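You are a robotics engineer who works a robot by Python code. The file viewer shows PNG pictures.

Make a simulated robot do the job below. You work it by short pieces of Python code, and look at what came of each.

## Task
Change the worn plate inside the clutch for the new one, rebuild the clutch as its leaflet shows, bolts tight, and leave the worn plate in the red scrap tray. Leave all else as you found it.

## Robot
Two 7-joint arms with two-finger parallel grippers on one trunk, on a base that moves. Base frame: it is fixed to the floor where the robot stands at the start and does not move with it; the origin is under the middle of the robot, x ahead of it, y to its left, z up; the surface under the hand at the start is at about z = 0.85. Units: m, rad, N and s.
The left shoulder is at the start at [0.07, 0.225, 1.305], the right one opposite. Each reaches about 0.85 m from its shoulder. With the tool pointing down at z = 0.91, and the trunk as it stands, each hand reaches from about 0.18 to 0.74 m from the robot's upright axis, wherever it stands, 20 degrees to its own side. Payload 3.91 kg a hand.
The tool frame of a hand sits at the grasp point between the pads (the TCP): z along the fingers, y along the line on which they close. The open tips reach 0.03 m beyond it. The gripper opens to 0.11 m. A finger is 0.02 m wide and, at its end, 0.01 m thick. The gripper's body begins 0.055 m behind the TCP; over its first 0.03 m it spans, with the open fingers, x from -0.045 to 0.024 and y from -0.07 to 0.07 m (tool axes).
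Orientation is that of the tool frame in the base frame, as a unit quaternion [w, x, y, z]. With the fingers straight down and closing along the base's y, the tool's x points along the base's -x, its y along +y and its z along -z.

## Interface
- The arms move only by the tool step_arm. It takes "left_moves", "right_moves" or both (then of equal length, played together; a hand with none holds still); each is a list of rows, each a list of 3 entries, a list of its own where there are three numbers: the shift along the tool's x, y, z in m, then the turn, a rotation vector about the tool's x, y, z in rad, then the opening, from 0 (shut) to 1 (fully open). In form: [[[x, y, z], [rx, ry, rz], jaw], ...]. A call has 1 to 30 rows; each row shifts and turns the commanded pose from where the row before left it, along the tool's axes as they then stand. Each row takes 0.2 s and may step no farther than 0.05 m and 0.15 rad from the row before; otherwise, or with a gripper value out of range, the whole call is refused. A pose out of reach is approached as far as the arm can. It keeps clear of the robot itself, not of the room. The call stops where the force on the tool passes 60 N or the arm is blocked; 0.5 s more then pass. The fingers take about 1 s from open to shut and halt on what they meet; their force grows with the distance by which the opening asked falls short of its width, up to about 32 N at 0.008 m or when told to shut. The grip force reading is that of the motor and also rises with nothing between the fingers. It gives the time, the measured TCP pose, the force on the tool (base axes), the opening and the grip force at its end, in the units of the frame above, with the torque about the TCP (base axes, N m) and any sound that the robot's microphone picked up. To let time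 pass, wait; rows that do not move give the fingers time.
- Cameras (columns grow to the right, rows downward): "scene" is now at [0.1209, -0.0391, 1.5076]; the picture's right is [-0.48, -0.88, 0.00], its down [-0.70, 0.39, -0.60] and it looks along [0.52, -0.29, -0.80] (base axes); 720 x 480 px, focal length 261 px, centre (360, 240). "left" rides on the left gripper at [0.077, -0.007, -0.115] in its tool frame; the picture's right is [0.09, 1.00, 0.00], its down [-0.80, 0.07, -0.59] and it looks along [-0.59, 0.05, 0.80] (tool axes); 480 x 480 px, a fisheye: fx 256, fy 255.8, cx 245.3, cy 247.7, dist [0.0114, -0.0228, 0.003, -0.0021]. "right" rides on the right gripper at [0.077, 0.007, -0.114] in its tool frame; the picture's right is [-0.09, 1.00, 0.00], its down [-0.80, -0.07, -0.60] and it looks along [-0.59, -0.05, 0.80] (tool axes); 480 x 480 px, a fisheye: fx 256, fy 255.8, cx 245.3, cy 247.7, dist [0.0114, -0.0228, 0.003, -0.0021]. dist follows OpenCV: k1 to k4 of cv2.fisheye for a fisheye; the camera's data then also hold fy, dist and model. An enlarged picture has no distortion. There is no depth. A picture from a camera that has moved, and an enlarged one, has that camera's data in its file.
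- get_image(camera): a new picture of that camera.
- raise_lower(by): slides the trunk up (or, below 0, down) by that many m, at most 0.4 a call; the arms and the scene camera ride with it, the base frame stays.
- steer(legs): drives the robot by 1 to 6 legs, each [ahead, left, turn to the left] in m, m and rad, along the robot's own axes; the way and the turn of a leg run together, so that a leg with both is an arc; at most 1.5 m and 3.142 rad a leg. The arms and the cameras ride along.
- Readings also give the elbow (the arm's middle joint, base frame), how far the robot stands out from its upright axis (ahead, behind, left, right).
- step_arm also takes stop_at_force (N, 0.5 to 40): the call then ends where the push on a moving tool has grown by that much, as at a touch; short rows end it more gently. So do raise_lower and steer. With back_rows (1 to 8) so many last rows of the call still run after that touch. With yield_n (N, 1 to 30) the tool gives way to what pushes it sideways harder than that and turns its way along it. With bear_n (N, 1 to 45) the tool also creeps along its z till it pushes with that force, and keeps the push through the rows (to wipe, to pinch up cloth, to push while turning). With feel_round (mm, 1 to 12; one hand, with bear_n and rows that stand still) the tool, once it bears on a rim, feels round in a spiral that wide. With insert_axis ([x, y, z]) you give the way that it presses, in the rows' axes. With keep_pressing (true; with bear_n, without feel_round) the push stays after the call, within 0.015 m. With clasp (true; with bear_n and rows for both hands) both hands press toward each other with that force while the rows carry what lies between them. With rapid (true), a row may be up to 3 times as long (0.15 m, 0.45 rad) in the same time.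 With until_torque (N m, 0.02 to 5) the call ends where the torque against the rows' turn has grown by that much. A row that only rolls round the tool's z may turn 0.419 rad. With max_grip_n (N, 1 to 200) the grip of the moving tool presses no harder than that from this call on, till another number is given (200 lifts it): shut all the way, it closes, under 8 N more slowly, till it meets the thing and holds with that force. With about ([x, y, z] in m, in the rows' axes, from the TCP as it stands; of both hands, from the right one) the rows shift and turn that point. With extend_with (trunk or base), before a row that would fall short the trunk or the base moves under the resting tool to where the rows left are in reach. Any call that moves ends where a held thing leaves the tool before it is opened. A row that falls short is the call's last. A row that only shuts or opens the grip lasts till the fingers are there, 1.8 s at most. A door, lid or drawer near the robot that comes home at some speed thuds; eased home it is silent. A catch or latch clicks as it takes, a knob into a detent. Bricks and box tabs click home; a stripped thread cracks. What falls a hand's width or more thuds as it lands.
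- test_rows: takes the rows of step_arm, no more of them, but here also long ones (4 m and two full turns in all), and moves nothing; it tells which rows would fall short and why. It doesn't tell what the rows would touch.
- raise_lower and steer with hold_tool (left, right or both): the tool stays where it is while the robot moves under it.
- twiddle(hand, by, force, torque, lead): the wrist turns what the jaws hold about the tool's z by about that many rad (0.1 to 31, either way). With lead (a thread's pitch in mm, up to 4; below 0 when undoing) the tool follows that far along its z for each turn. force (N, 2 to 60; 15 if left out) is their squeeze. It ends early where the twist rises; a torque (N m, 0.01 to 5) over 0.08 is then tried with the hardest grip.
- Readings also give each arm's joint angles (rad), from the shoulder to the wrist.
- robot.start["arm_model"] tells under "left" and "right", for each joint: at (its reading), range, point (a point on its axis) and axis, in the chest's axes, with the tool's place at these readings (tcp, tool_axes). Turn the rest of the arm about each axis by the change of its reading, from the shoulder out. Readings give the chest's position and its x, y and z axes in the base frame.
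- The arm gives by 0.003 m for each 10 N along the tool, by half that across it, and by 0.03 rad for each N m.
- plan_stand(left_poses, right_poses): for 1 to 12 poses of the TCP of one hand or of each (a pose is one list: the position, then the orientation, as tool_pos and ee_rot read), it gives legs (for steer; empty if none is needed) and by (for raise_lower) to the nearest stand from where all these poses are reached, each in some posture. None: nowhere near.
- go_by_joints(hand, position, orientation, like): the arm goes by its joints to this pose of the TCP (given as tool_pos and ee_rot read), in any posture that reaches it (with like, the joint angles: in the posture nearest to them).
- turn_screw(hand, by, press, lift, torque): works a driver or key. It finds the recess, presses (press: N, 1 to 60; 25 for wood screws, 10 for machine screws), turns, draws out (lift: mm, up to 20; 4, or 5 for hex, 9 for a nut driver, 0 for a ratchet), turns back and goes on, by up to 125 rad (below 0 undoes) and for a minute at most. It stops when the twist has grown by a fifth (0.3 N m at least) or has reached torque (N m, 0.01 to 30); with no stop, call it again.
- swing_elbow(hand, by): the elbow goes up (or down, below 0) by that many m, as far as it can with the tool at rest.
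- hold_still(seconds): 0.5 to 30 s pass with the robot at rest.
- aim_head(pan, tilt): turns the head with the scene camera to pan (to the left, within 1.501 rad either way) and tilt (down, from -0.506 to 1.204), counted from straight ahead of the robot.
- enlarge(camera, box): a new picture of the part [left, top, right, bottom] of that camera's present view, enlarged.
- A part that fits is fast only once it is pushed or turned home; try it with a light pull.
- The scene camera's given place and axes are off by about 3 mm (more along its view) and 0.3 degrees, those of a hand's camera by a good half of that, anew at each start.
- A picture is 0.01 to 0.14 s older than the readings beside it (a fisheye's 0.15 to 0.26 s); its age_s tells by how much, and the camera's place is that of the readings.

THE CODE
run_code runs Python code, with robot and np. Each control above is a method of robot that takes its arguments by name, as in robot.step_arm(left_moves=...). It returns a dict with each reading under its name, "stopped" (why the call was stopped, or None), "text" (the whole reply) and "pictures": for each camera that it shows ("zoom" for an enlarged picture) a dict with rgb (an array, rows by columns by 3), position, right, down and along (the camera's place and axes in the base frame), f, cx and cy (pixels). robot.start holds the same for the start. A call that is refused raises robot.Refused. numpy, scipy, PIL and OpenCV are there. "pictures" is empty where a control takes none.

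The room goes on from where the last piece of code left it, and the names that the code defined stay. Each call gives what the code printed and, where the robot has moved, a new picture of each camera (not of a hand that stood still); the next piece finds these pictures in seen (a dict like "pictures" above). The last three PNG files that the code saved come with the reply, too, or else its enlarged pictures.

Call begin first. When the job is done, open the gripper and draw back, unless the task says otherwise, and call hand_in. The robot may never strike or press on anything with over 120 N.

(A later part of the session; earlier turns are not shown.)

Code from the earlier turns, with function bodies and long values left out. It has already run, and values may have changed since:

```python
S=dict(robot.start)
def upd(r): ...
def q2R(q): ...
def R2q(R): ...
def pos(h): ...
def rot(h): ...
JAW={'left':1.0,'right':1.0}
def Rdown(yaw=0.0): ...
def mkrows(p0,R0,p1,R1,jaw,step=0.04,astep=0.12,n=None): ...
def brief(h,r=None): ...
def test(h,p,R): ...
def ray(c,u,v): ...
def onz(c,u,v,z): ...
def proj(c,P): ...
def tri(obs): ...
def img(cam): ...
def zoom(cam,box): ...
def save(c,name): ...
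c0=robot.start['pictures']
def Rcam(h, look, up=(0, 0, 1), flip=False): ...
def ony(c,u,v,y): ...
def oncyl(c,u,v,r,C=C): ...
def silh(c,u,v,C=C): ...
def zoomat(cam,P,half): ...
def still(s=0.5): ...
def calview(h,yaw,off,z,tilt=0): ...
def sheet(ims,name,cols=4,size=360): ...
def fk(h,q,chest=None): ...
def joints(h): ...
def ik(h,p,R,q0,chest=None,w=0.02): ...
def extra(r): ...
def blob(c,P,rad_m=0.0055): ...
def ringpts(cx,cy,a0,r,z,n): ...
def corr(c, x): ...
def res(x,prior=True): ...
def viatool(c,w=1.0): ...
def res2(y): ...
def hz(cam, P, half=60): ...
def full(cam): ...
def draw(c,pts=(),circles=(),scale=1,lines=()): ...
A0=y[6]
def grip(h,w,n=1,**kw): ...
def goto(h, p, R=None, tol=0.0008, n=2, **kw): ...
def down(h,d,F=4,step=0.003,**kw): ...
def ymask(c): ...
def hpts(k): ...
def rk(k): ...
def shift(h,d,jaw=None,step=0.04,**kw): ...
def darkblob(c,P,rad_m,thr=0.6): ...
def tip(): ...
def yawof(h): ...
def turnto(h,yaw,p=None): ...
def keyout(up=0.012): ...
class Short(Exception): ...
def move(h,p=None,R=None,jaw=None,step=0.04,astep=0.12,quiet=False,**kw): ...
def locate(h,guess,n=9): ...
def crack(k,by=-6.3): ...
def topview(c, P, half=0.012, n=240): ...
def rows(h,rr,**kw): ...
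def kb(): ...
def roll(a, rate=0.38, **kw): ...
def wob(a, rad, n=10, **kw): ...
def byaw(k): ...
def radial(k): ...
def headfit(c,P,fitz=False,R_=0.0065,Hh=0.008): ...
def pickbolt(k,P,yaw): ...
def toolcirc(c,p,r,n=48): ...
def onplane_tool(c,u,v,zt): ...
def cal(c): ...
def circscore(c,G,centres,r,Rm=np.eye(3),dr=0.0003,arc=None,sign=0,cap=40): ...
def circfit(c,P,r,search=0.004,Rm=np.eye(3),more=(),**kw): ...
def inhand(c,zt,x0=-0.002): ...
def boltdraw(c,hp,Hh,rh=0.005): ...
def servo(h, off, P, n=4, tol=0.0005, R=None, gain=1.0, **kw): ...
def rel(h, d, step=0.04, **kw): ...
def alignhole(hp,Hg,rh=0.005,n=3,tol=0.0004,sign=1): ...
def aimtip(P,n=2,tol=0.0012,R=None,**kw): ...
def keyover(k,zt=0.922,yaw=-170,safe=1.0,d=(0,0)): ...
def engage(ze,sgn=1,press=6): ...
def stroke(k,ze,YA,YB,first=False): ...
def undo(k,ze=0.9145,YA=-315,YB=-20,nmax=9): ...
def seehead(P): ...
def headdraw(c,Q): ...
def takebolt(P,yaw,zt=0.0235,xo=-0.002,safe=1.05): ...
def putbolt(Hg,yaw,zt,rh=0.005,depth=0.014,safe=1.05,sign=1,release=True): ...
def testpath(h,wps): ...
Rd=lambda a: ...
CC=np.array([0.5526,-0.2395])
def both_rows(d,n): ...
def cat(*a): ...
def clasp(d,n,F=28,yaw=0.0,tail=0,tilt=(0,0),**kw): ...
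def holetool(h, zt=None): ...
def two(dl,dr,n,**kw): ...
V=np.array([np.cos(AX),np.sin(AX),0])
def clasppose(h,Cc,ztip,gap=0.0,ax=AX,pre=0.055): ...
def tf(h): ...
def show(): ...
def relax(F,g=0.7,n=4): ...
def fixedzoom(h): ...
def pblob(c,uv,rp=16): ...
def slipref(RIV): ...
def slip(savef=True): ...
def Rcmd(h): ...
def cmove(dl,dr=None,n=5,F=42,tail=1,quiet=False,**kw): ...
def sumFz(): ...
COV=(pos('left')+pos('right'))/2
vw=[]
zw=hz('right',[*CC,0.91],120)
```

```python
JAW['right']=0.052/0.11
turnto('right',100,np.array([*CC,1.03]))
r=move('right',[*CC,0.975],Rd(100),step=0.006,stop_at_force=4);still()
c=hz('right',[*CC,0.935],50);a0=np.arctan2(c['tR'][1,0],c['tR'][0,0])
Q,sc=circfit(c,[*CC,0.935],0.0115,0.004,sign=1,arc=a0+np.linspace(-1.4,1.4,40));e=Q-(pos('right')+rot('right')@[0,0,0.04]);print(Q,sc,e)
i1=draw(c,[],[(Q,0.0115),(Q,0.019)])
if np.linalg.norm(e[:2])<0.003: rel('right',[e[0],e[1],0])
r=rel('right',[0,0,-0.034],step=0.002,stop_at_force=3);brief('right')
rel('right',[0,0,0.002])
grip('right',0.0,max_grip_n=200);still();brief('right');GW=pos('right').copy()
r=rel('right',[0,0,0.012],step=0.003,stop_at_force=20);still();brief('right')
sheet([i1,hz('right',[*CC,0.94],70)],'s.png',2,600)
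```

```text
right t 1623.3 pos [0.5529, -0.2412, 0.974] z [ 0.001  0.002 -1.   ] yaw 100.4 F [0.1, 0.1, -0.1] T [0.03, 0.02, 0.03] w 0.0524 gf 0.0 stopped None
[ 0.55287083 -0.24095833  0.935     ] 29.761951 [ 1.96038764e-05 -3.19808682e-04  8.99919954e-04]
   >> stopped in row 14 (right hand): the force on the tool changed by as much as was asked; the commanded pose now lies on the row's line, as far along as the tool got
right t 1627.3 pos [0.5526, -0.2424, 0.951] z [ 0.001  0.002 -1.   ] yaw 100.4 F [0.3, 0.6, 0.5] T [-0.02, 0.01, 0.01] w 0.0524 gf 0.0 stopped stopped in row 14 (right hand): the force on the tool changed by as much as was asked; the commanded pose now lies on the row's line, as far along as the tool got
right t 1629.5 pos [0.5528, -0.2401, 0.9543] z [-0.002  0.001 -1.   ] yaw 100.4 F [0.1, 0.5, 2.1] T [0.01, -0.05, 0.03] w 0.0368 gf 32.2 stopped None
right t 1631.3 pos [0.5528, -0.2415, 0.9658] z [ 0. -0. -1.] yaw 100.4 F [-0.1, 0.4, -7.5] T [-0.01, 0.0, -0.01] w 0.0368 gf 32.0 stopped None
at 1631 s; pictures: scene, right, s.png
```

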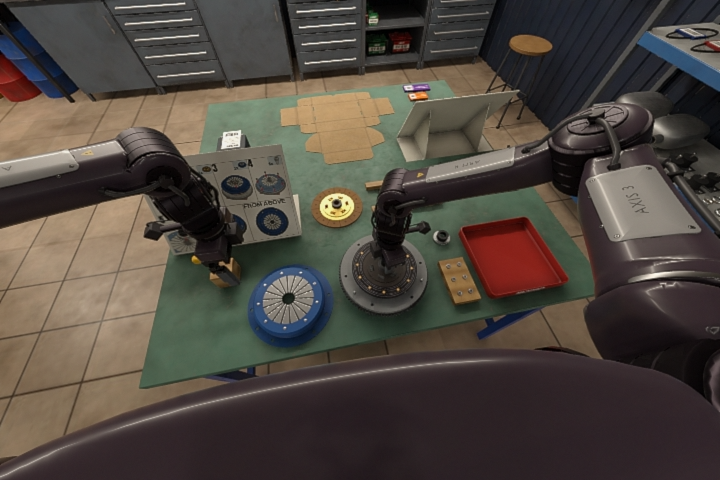

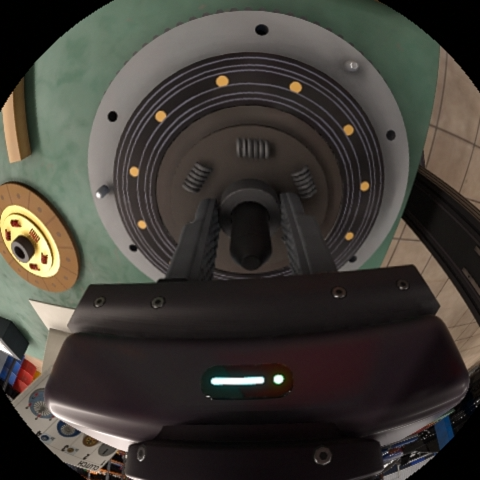

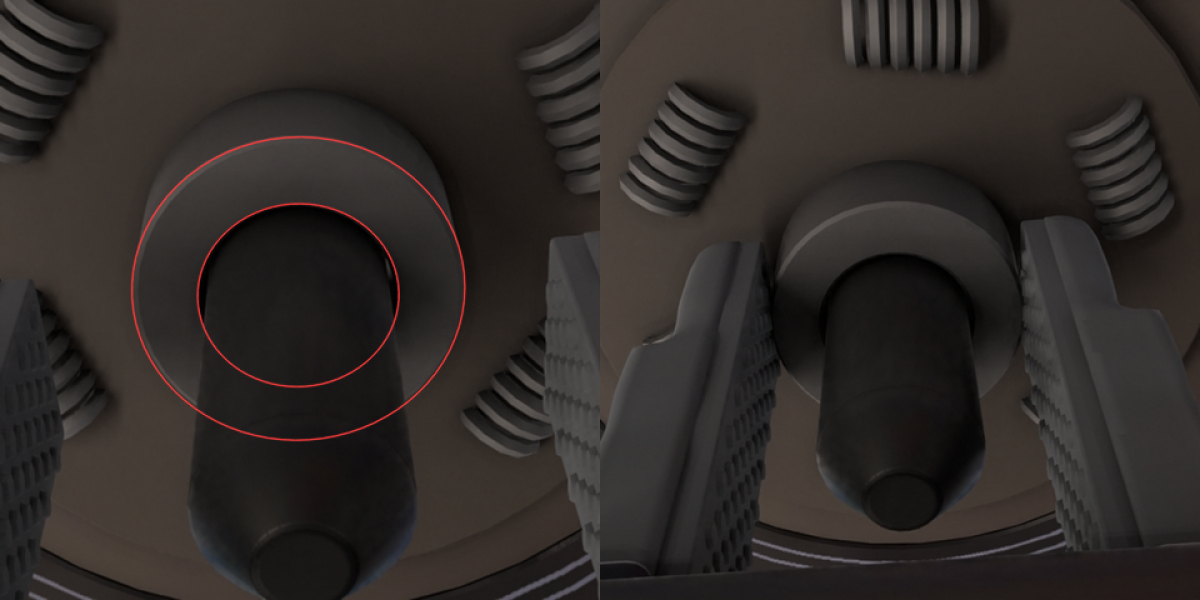

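```python
r=rel('right',[0,0,0.075],step=0.005,stop_at_force=10);brief('right')
assert not r['stopped']
r=rel('right',[0,0,0.03],step=0.01);still();brief('right')
zt_=zoom('scene',[445,205,595,305])
ct=full('right')
print('plate r',np.linalg.norm(onz(zw,345*0.75-1,(840-640)*0.75,0.913)[:2]-CC))
```

```text
right t 1634.7 pos [0.5525, -0.2406, 1.0421] z [-0.001 -0.002 -1.   ] yaw 100.4 F [0.6, 0.3, -7.7] T [-0.02, 0.01, 0.01] w 0.0368 gf 32.3 stopped None
right t 1636.2 pos [0.5517, -0.2414, 1.0704] z [ 0. -0. -1.] yaw 100.4 F [0.5, 0.0, -7.9] T [-0.06, -0.01, 0.0] w 0.0368 gf 32.2 stopped None
plate r 0.09406020745479585
at 1636 s; pictures: scene, right, 1187_zoom.png
```

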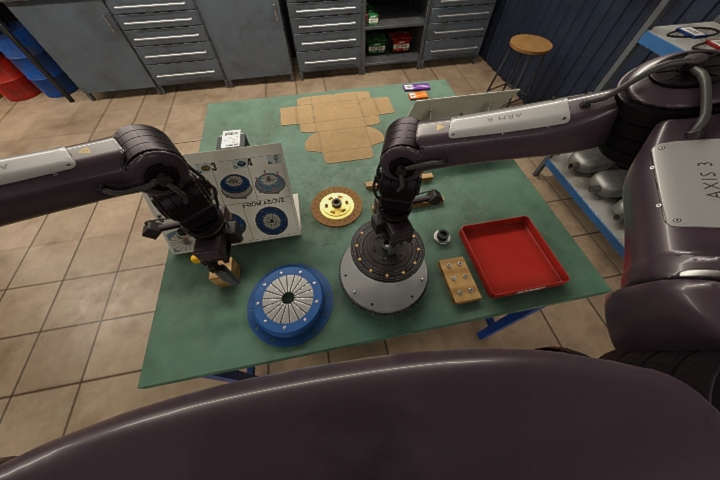

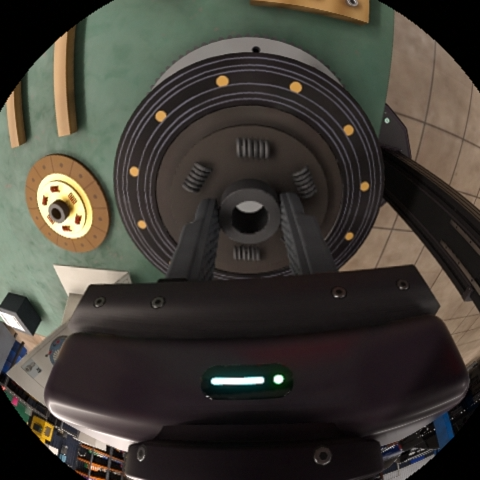

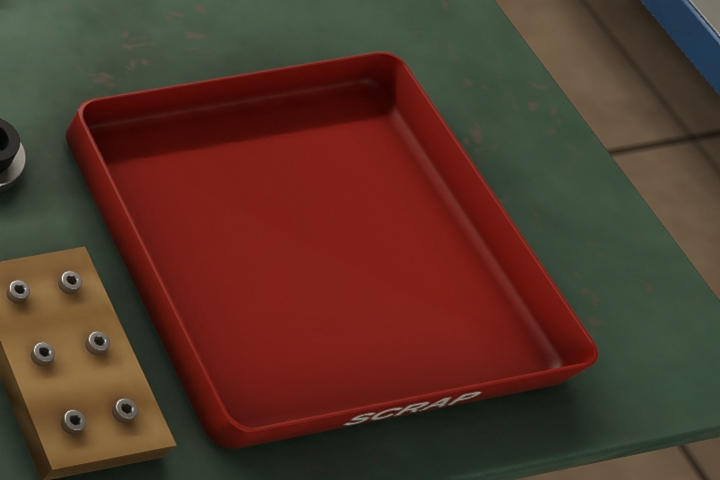

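```python
cs=np.array([onz(zt_,u,v,0.885) for u,v in((75,102),(396,49),(604,362),(236,434))]);print(cs.round(3));TC=cs.mean(0);print(TC)
testpath('right',[([TC[0],TC[1],1.07],Rd(92)),([TC[0],TC[1],0.90],Rd(92))])
r=move('right',[TC[0],TC[1],1.06],Rd(92),step=0.02)
r=move('right',[TC[0],TC[1],0.955],Rd(92),step=0.015)
z=hz('scene',[TC[0],TC[1],0.88],60)
```

```text
[[ 0.679 -0.53   0.885]
 [ 0.688 -0.778  0.885]
 [ 0.439 -0.784  0.885]
 [ 0.431 -0.538  0.885]]
[ 0.5591617  -0.65753144  0.885     ]
every row is in reach
right t 1641.4 pos [0.5581, -0.6578, 1.0601] z [ 0. -0. -1.] yaw 92.1 F [-0.4, -0.7, -7.4] T [0.01, -0.01, -0.01] w 0.0368 gf 31.9 stopped None
right t 1643.5 pos [0.5606, -0.6576, 0.9554] z [ 0. -0. -1.] yaw 92.1 F [1.1, 0.3, -7.9] T [0.03, 0.02, 0.02] w 0.0368 gf 32.5 stopped None
at 1643 s; pictures: scene, right, 1194_zoom.png
```

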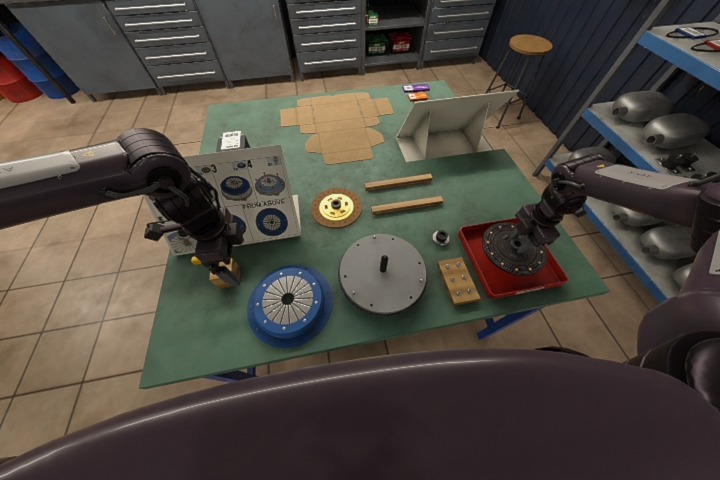

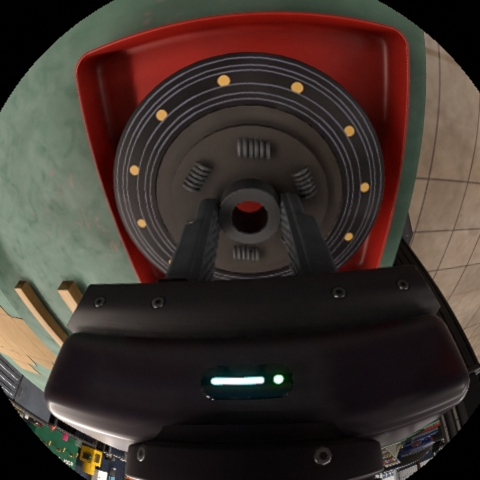

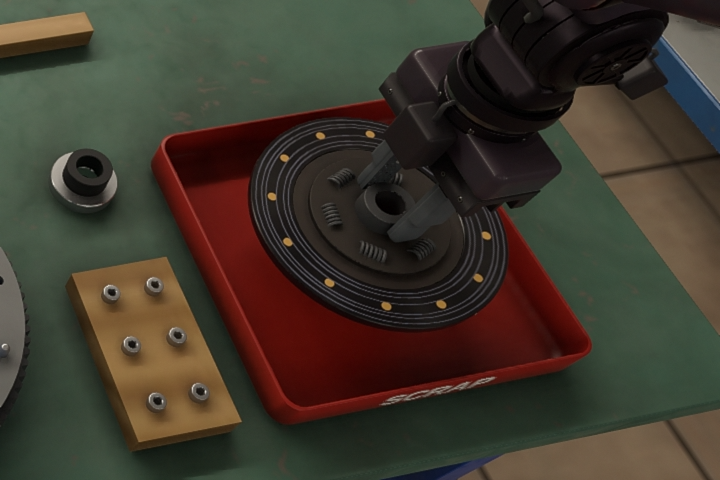

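```python
r=rel('right',[0,0,-0.04],step=0.005,stop_at_force=5);brief('right')
if not r['stopped']: r=rel('right',[0,0,-0.024],step=0.002,stop_at_force=7);brief('right')
assert r['stopped'] and pos('right')[2]<0.91
grip('right',0.055);rel('right',[0,0,0.04],step=0.01);rel('right',[0,0,0.12])
zn=hz('scene',[0.85,-0.125,0.87],40)
NP=np.array([0.853,-0.127])
print(robot.plan_stand(right_poses=[[*NP,0.89,*R2q(Rd(90))],[*NP,1.06,*R2q(Rd(90))],[*CC,1.07,*R2q(Rd(90))],[*CC,0.95,*R2q(Rd(90))]])['text'])
```

```text
right t 1645.5 pos [0.5586, -0.657, 0.9145] z [ 0. -0. -1.] yaw 92.1 F [0.2, -0.1, -8.5] T [-0.01, 0.01, -0.02] w 0.0368 gf 32.2 stopped None
   >> stopped in row 9 (right hand): the force on the tool changed by as much as was asked; the commanded pose now lies on the row's line, as far along as the tool got
right t 1647.8 pos [0.561, -0.6568, 0.9024] z [-0.001 -0.001 -1.   ] yaw 92.1 F [0.0, -0.1, -7.6] T [-0.01, -0.01, -0.01] w 0.037 gf 31.8 stopped stopped in row 9 (right hand): the force on the tool changed by as much as was asked; the commanded pose now lies on the row's line, as far along as the tool got
legs: [[0.15, 0.225, 0.0], [0.0, 0.0, 0.262]]
by: -0.1
at 1651 s; pictures: scene, right, 1202_zoom.png
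```

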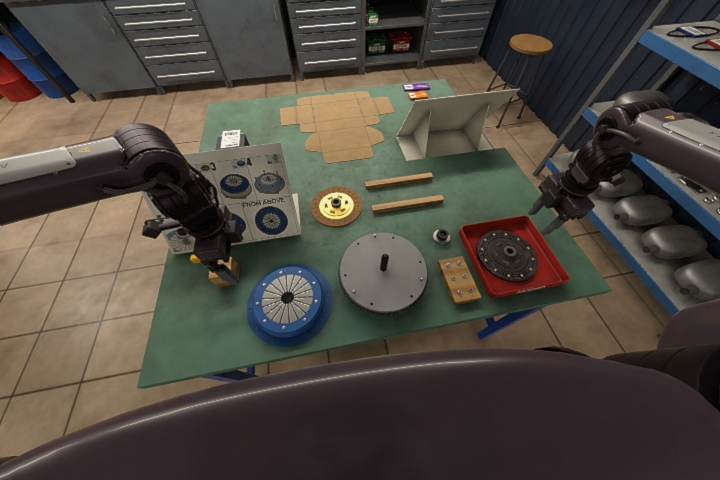

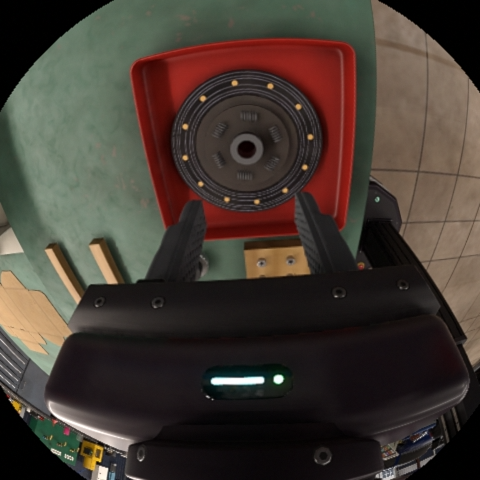

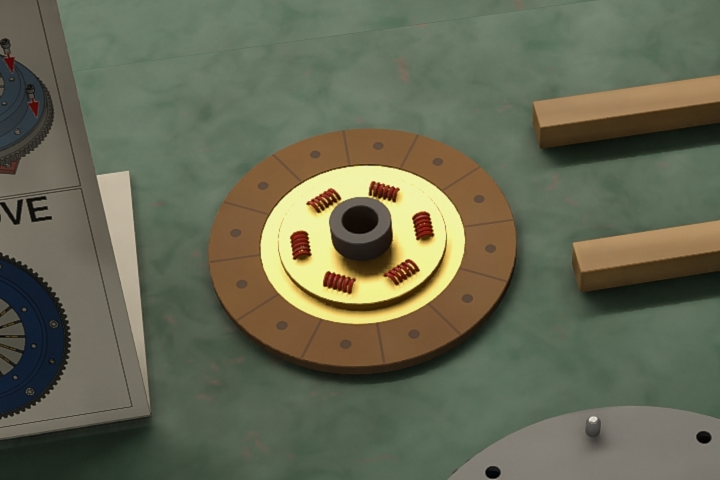

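```python
for bx,by_,dz in((0.18,-0.05,-0.06),(0.21,-0.05,-0.06),(0.21,-0.05,-0.10),(0.23,0.0,-0.06)):
    ch=np.array([bx+0.005,by_,S['chest position'][2]+dz]);o=[]
    for p in([*NP,0.893],[*NP,1.07],[*CC,1.07],[*CC,0.95]):
        q,e,m=ik('right',np.array(p),Rd(100),joints('right'),ch);o.append('e%.3f m%.2f j4 %.2f j5 %.2f'%(e,m,q[3],q[4]))
    print(bx,by_,dz,o)
r=move('left',[0.42,0.20,1.18],Rd(-90))
r=move('right',[0.52,-0.42,1.14],Rd(100))
```

```text
0.18 -0.05 -0.06 ['e0.337 m0.00 j4 0.26 j5 -0.83', 'e0.083 m0.00 j4 0.41 j5 -1.09', 'e0.000 m0.26 j4 2.21 j5 -1.21', 'e0.000 m0.31 j4 2.01 j5 -1.15']
0.21 -0.05 -0.06 ['e0.123 m0.00 j4 0.27 j5 -0.87', 'e0.001 m0.23 j4 0.63 j5 -1.19', 'e0.000 m0.20 j4 2.32 j5 -1.22', 'e0.000 m0.31 j4 2.11 j5 -1.16']
0.21 -0.05 -0.1 ['e0.027 m0.00 j4 0.31 j5 -0.94', 'e0.001 m0.19 j4 0.69 j5 -1.19', 'e0.000 m0.16 j4 2.35 j5 -1.24', 'e0.000 m0.28 j4 2.19 j5 -1.19']
0.23 0.0 -0.06 ['e0.001 m0.30 j4 0.40 j5 -1.04', 'e0.000 m0.27 j4 0.93 j5 -1.20', 'e0.000 m0.13 j4 2.39 j5 -1.31', 'e0.000 m0.28 j4 2.17 j5 -1.18']
left t 1653.5 pos [0.4213, 0.2006, 1.1775] z [ 0.001 -0.001 -1.   ] yaw -89.8 F [1.1, -0.7, 0.7] T [0.02, 0.03, -0.02] w 0.1019 gf 0.1 stopped None
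right t 1655.8 pos [0.5213, -0.4181, 1.1392] z [ 0.003 -0.005 -1.   ] yaw 99.7 F [0.2, -0.7, -0.3] T [-0.01, -0.02, -0.01] w 0.055 gf 0.1 stopped None
at 1656 s; pictures: scene, right, left
```

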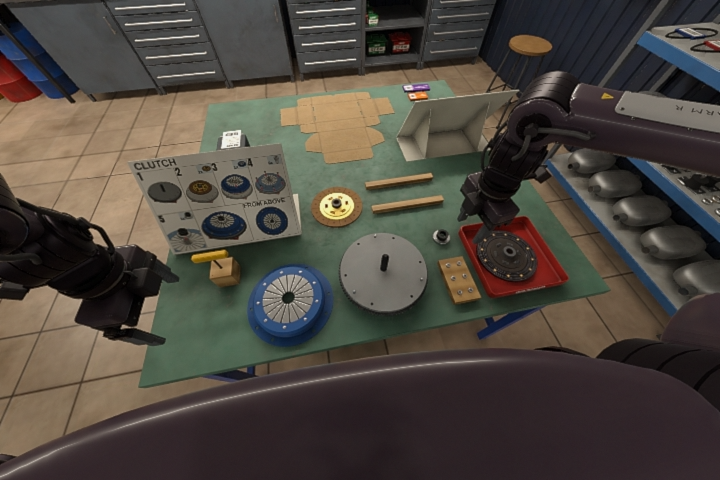

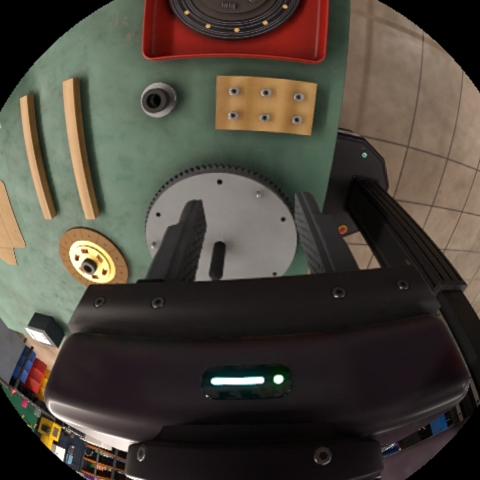

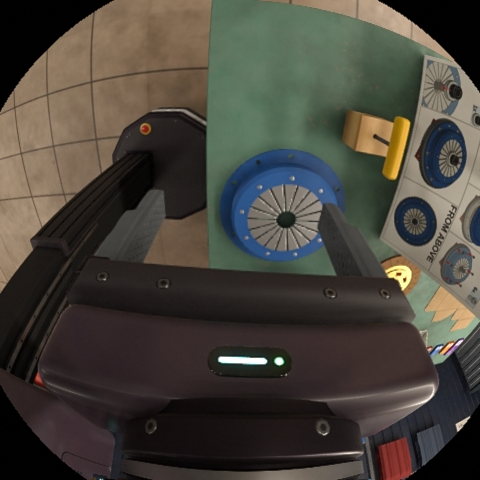

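```python
sc=img('scene')
print('left foot',onz(sc,254,377,0.02),'right foot',onz(sc,481,337,0.02),'start',onz(c0['scene'],254,428,0.02),onz(c0['scene'],450,296,0.02))
cl=full('left');cr=full('right')
for zc_ in(0.25,0.35): print('base outline',[onz(cl,u,v,zc_).round(2) for u,v in((206,120),(165,218),(113,155),(150,160))])
print('column at table height', [onz(cl,u,v,0.85).round(2) for u,v in((110,200),(60,195))])
for bx,by_,dz in((0.24,-0.06,-0.10),(0.25,-0.08,-0.10),(0.25,-0.06,-0.08)):
    ch=np.array([bx+0.005,by_,S['chest position'][2]+dz]);o=[]
    for p in([*NP,0.893],[*NP,1.07],[0.62,-0.24,1.07]):
        q,e,m=ik('right',np.array(p),Rd(100),joints('right'),ch);o.append('e%.3f m%.2f j4 %.2f j5 %.2f'%(e,m,q[3],q[4]))
    print(bx,by_,dz,o)
zq=zoom('left',[0,90,240,400])
```

```text
left foot [0.44276238 0.4311376  0.02      ] right foot [ 0.44799169 -0.8647108   0.02      ] start [0.38286364 0.37621152 0.02      ] [ 0.45322642 -0.85430684  0.02      ]
base outline [array([0.27, 0.12, 0.25]), array([ 0.08, -0.35,  0.25]), array([-0.15, -0.03,  0.25]), array([ 0.03, -0.06,  0.25])]
base outline [array([0.29, 0.14, 0.35]), array([ 0.12, -0.29,  0.35]), array([-0.1 , -0.  ,  0.35]), array([ 0.07, -0.03,  0.35])]
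column at table height [array([0.15, 0.05, 0.85]), array([0.02, 0.06, 0.85])]
0.24 -0.06 -0.1 ['e0.001 m0.29 j4 0.50 j5 -1.15', 'e0.000 m0.27 j4 0.94 j5 -1.19', 'e0.000 m0.26 j4 2.21 j5 -1.21']
0.25 -0.08 -0.1 ['e0.001 m0.28 j4 0.54 j5 -1.16', 'e0.000 m0.28 j4 0.98 j5 -1.18', 'e0.000 m0.28 j4 2.24 j5 -1.19']
0.25 -0.06 -0.08 ['e0.000 m0.32 j4 0.52 j5 -1.15', 'e0.000 m0.28 j4 1.01 j5 -1.18', 'e0.000 m0.26 j4 2.23 j5 -1.21']
at 1656 s; pictures: 1211_zoom.png
```

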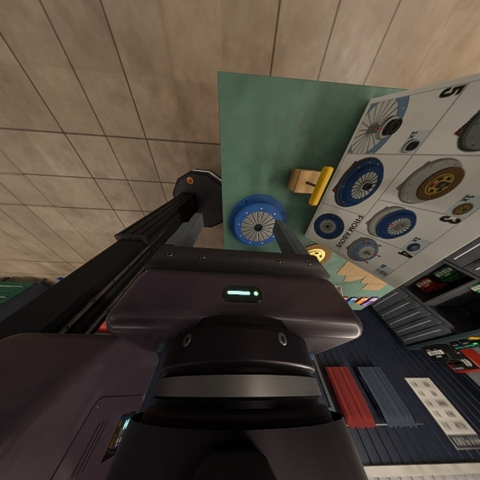

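```python
r=upd(robot.steer(legs=[[0.135,0.06,0.0]]));extra(r);print(S['robot x, y, heading'],r['stopped'])
r=upd(robot.raise_lower(by=-0.08));extra(r);brief('left');brief('right')
r=move('right',[NP[0],NP[1]-0.02,1.00],Rd(100));still()
c=hz('right',[*NP,0.88],60)
Q,sc=circfit(c,[*NP,0.881],0.019,0.008,more=[(0,0.0115,dict(cap=25))],cap=25);print(Q,sc)
save(draw(c,[],[(Q,0.0115),(Q,0.019),(Q-[0,0,0.014],0.019)],1.5),'s.png')
```

```text
[0.2313, -0.044, -0.008] None
left t 1659.5 pos [0.5558, 0.2593, 1.0973] z [ 0.001 -0.001 -1.   ] yaw -89.8 F [-0.8, 0.0, -0.5] T [0.03, -0.01, 0.01] w 0.1019 gf 0.1 stopped None
right t 1659.5 pos [0.6575, -0.3595, 1.0593] z [ 0.002 -0.001 -1.   ] yaw 99.7 F [-0.4, -0.1, -0.5] T [0.03, 0.0, 0.0] w 0.055 gf 0.0 stopped None
right t 1661.8 pos [0.8529, -0.1469, 0.9994] z [ 0. -0. -1.] yaw 99.7 F [0.5, 0.4, 0.1] T [0.06, -0.01, -0.02] w 0.055 gf 0.0 stopped None
[ 0.85529167 -0.132875    0.881     ] 48.18838
at 1662 s; pictures: scene, right, left, s.png
```

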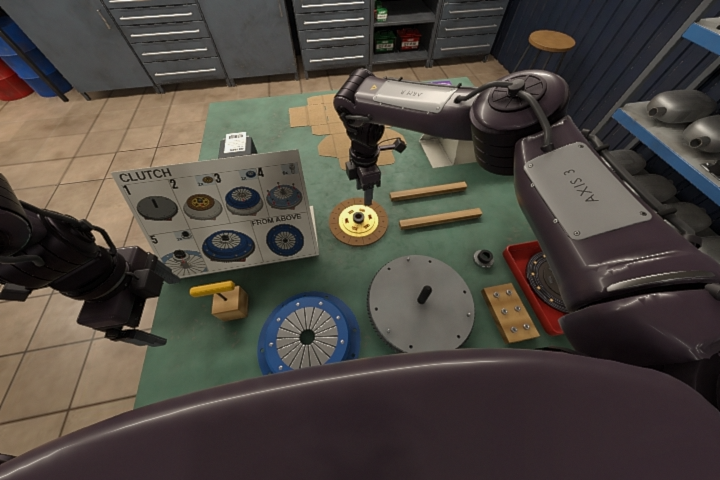

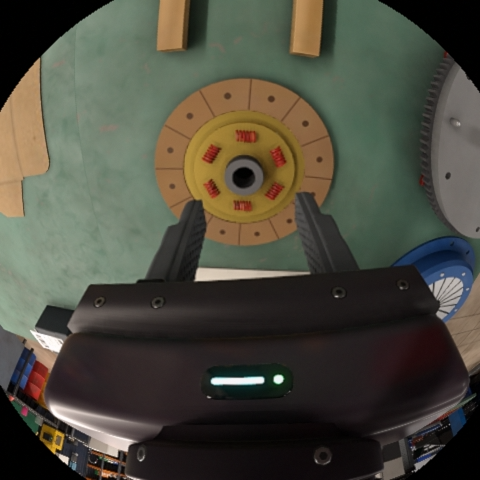

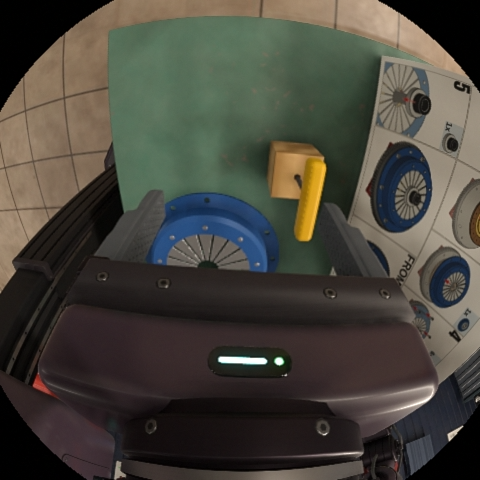

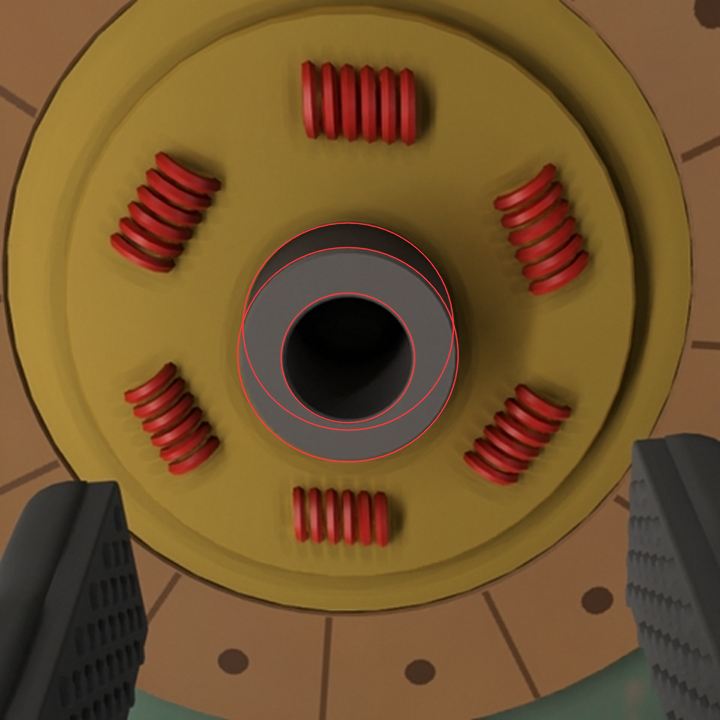

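```python
JAW['right']=0.052/0.11
r=move('right',[Q[0],Q[1],0.925],Rd(96),step=0.01);still()
c=hz('right',Q,50);Q,sc=circfit(c,Q,0.019,0.004,more=[(0,0.0115,dict(cap=25))],cap=25);e=Q-(pos('right')+rot('right')@[0,0,0.044]);print(Q,sc,e)
rel('right',[e[0],e[1],0])
r=rel('right',[0,0,-0.036],step=0.002,stop_at_force=3);brief('right')
rel('right',[0,0,0.002])
grip('right',0.0,max_grip_n=200);still();brief('right');GN=pos('right').copy()
r=rel('right',[0,0,0.02],step=0.004);still();brief('right')
assert 0.035<S['right_gripper_width']<0.039
r=rel('right',[0,0,0.16],step=0.015);still();brief('right')
```

```text
right t 1664.4 pos [0.8576, -0.131, 0.9242] z [-0.001  0.001 -1.   ] yaw 96.2 F [0.4, 0.1, 0.1] T [0.01, -0.01, 0.0] w 0.0519 gf 0.0 stopped None
[ 0.85695833 -0.13060417  0.881     ] 41.376217 [-0.00113498  0.00087155 -0.00070018]
   >> stopped in row 17 (right hand): the force on the tool changed by as much as was asked; the commanded pose now lies on the row's line, as far along as the tool got
right t 1670.0 pos [0.8556, -0.1329, 0.895] z [-0.     0.003 -1.   ] yaw 96.2 F [-1.7, -0.6, 1.6] T [-0.01, 0.0, 0.01] w 0.0521 gf 0.0 stopped stopped in row 17 (right hand): the force on the tool changed by as much as was asked; the commanded pose now lies on the row's line, as far along as the tool got
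right t 1672.6 pos [0.8556, -0.1332, 0.8984] z [ 0.001  0.007 -1.   ] yaw 96.2 F [2.1, -0.1, 0.1] T [-0.03, 0.05, 0.0] w 0.0374 gf 31.5 stopped None
right t 1674.5 pos [0.8551, -0.1344, 0.9178] z [-0.     0.008 -1.   ] yaw 96.2 F [0.6, -1.5, -8.1] T [-0.03, 0.0, -0.01] w 0.0374 gf 31.7 stopped None
right t 1677.6 pos [0.854, -0.1324, 1.0783] z [ 0.001  0.007 -1.   ] yaw 96.2 F [-0.5, 0.3, -8.3] T [0.02, 0.0, 0.01] w 0.0374 gf 31.5 stopped None
at 1678 s; pictures: scene, right, 1222_zoom.png
```

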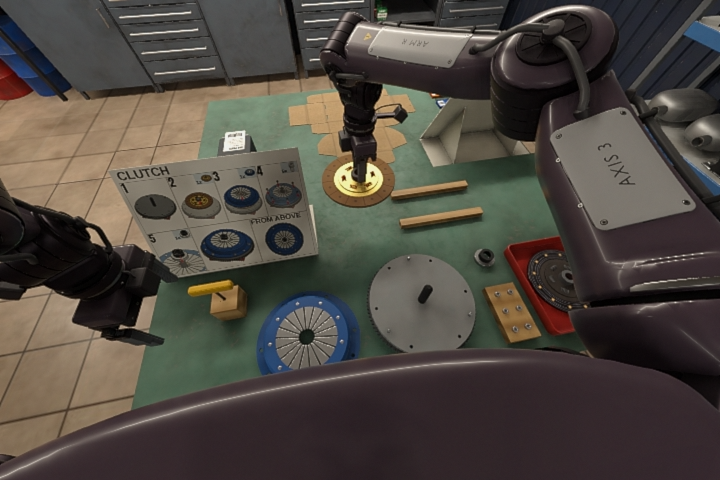

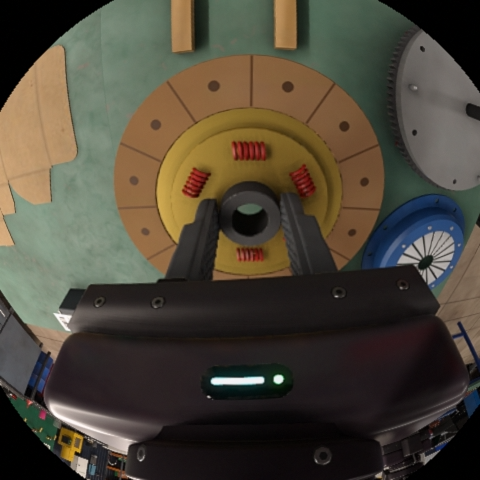

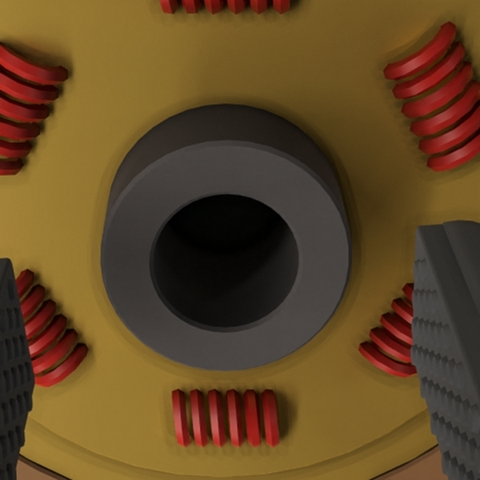

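```python
r=upd(robot.raise_lower(by=0.08));extra(r)
r=upd(robot.steer(legs=[[-0.13,-0.057,0.008]]));extra(r);print(S['robot x, y, heading'],r['stopped']);still();brief('right')
c=hz('right',pos('right')+[0,0,-0.02],50)
P,sc=circfit(c,c['tp']+c['tR']@np.array([0,0,0.019]),0.0187,0.004,c['tR'],more=[(0,0.0115,dict(cap=25))],cap=25);HP=c['tR'].T@(P-c['tp']);print(HP,sc)
i1=draw(c,[],[],1,[toolcirc(c,HP,0.0187),toolcirc(c,HP,0.0115)])
CS=np.array([0.5526,-0.2402]);R=Rd(96)
r=move('right',np.array([*CS,1.08])-R@HP*[1,1,0],R,step=0.02)
r=move('right',np.array([*CS,1.045])-R@HP*[1,1,0],R,step=0.01);still()
sheet([i1,hz('right',pos('right')+[0,0,-0.02],50)],'s.png',2,600)
```

```text
[0.1055, -0.0993, 0.002] None
right t 1681.6 pos [0.7236, -0.1852, 1.1585] z [ 0.001  0.007 -1.   ] yaw 96.8 F [-0.1, -0.1, -8.3] T [-0.02, -0.04, 0.01] w 0.0374 gf 31.9 stopped None
[-0.00172917 -0.00072917  0.019     ] 39.123096
right t 1684.8 pos [0.5521, -0.2406, 1.0798] z [-0.003  0.006 -1.   ] yaw 95.7 F [-0.1, 0.7, -8.2] T [-0.02, -0.01, 0.01] w 0.0374 gf 32.2 stopped None
right t 1686.0 pos [0.5531, -0.2413, 1.0441] z [ 0.004 -0.001 -1.   ] yaw 96.0 F [0.5, 0.3, -8.2] T [-0.04, -0.01, -0.01] w 0.0374 gf 32.4 stopped None
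at 1686 s; pictures: scene, right, left, s.png
```

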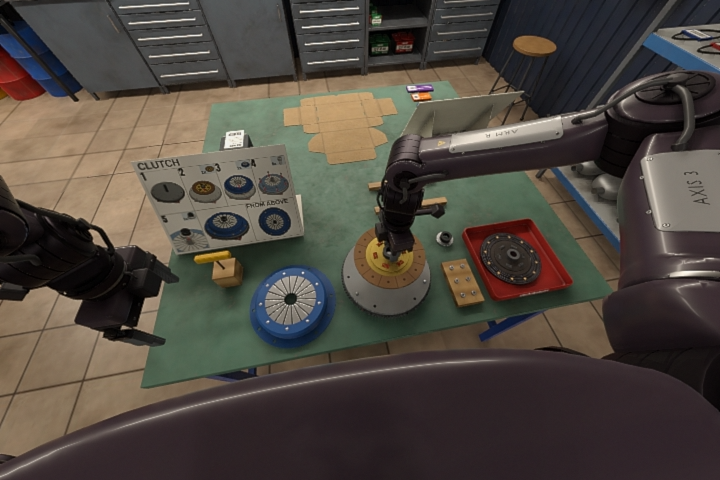

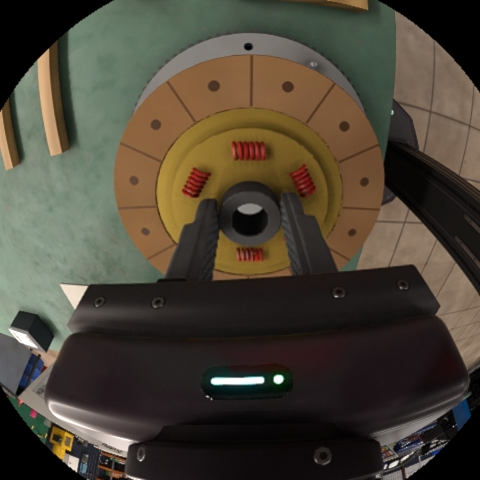

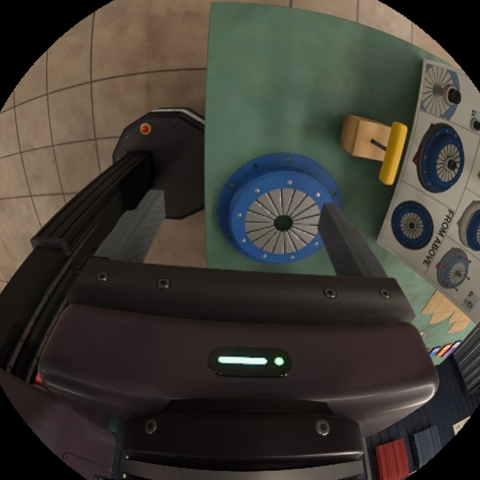

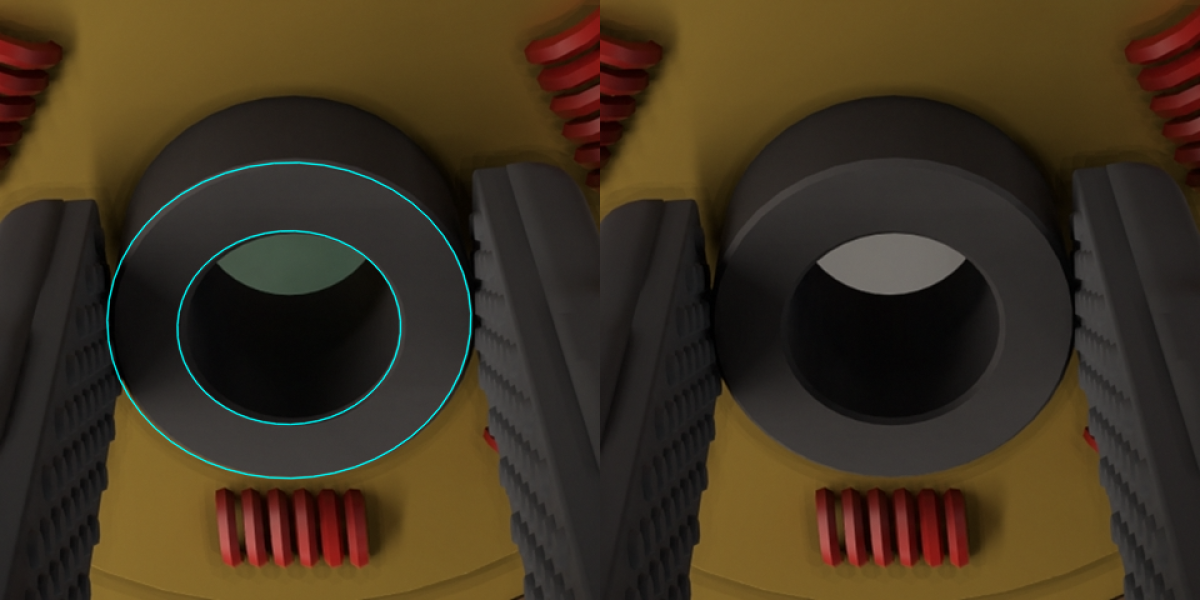

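```python
def slide(h,zend,F=6,maxit=10):
    for i in range(maxit):
        d=min(0.03,pos(h)[2]-zend+0.006)
        r=rel(h,[0,0,-d],step=0.002,stop_at_force=F);still();brief(h)
        f=np.array(S[h+'_force'])
        if pos(h)[2]<zend+0.002 and r['stopped']: return True
        if np.linalg.norm(f[:2])>1.5: rel(h,[*np.clip(f[:2]*0.0003,-0.002,0.002),0])
        elif r['stopped']: return False
    return False
print(slide('right',0.954,7))
z=hz('right',pos('right')+[0,0,-0.02],50)
```

```text
right t 1690.3 pos [0.5528, -0.2426, 1.0153] z [ 0.004 -0.001 -1.   ] yaw 96.0 F [-0.8, -0.1, -8.7] T [0.0, 0.04, 0.0] w 0.0374 gf 32.1 stopped None
right t 1694.2 pos [0.5528, -0.2412, 0.9833] z [ 0.004 -0.001 -1.   ] yaw 96.0 F [-0.8, -0.8, -8.5] T [-0.06, 0.0, 0.01] w 0.0374 gf 32.4 stopped None
right t 1698.0 pos [0.553, -0.2416, 0.9552] z [ 0.004 -0.001 -1.   ] yaw 96.0 F [-0.3, 0.3, -7.3] T [0.0, 0.03, 0.01] w 0.0374 gf 32.4 stopped None
   >> stopped in row 3 (right hand): the force on the tool changed by as much as was asked; the commanded pose now lies on the row's line, as far along as the tool got
right t 1699.7 pos [0.5529, -0.2419, 0.9547] z [ 0.003  0.    -1.   ] yaw 96.0 F [0.3, -0.4, -7.5] T [0.0, 0.1, 0.0] w 0.0374 gf 31.7 stopped None
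True
at 1700 s; pictures: scene, right, 1253_zoom.png
```

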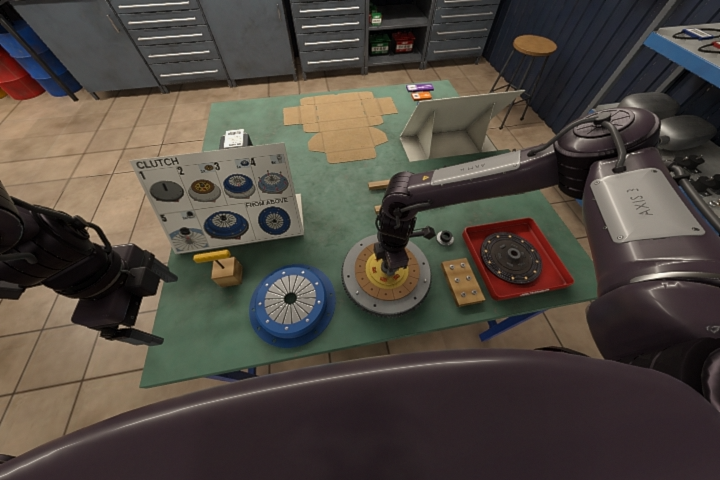

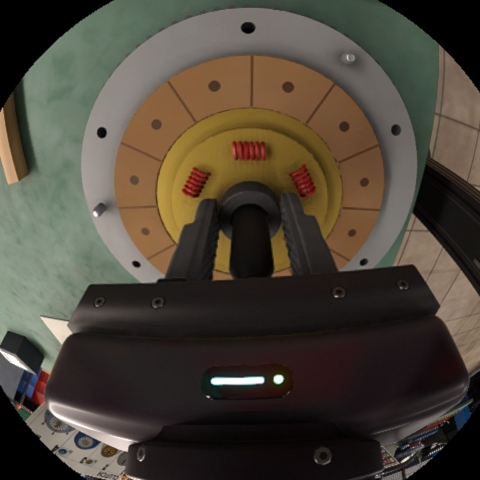

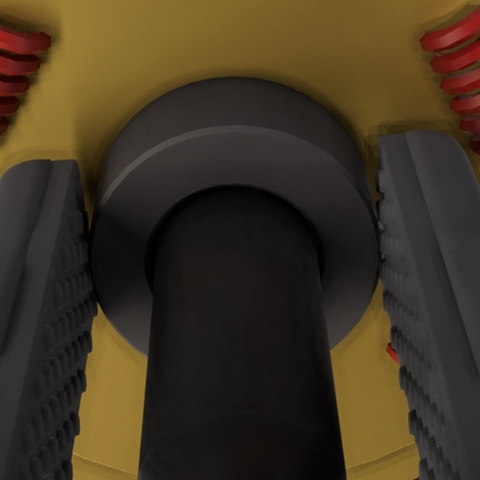

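```python
grip('right',0.055);rel('right',[0,0,0.11],step=0.015);still()
cf=hz('right',[*CC,0.91],125)
HOLES=ringpts(*CC,A0,0.1145,0.906,6);DOW=ringpts(*CC,A0+np.pi/6,0.1145,0.921,3)
i1=draw(cf,list(DOW),[(b,0.004) for b in HOLES]+[([*CC,0.935],0.0187)],1.5)
r=move('left',[0.513,0.047,1.06],Rd(-108));still()
gl,c=locate('left',[0.513,0.0465,A0,0.885]);i2=draw(c,list(ringpts(gl[0],gl[1],gl[2],0.0847,gl[3],9)),[],1.5)
r=move('left',[0.52,0.20,1.10],Rd(-108))
r=move('right',[0.513,0.0,1.06],Rd(72));still()
gr,c=locate('right',[0.513,0.0465,A0,0.886]);i3=draw(c,list(ringpts(gr[0],gr[1],gr[2],0.0847,gr[3],9)),[],1.5)
sheet([i1,i2,i3],'s.png',3,500)
```

```text
left t 1705.3 pos [0.5138, 0.0447, 1.0598] z [-0.002  0.006 -1.   ] yaw -108.1 F [-0.5, -0.4, -0.1] T [0.0, 0.01, 0.01] w 0.1019 gf 0.0 stopped None
left n 9 centre [0.5138 0.046 ] ang 92.91 z 0.8829 rms 0.08
left t 1707.4 pos [0.5204, 0.2018, 1.0996] z [ 0.  0. -1.] yaw -108.1 F [0.0, 0.4, 0.4] T [0.03, 0.01, 0.0] w 0.1019 gf 0.1 stopped None
right t 1709.5 pos [0.5135, 0.0001, 1.0601] z [-0.    -0.003 -1.   ] yaw 72.0 F [-0.3, -0.3, -0.3] T [0.02, 0.0, 0.02] w 0.0552 gf 0.0 stopped None
right n 7 centre [0.513  0.0453] ang 92.75 z 0.8878 rms 0.05
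at 1710 s; pictures: scene, right, left, s.png
```

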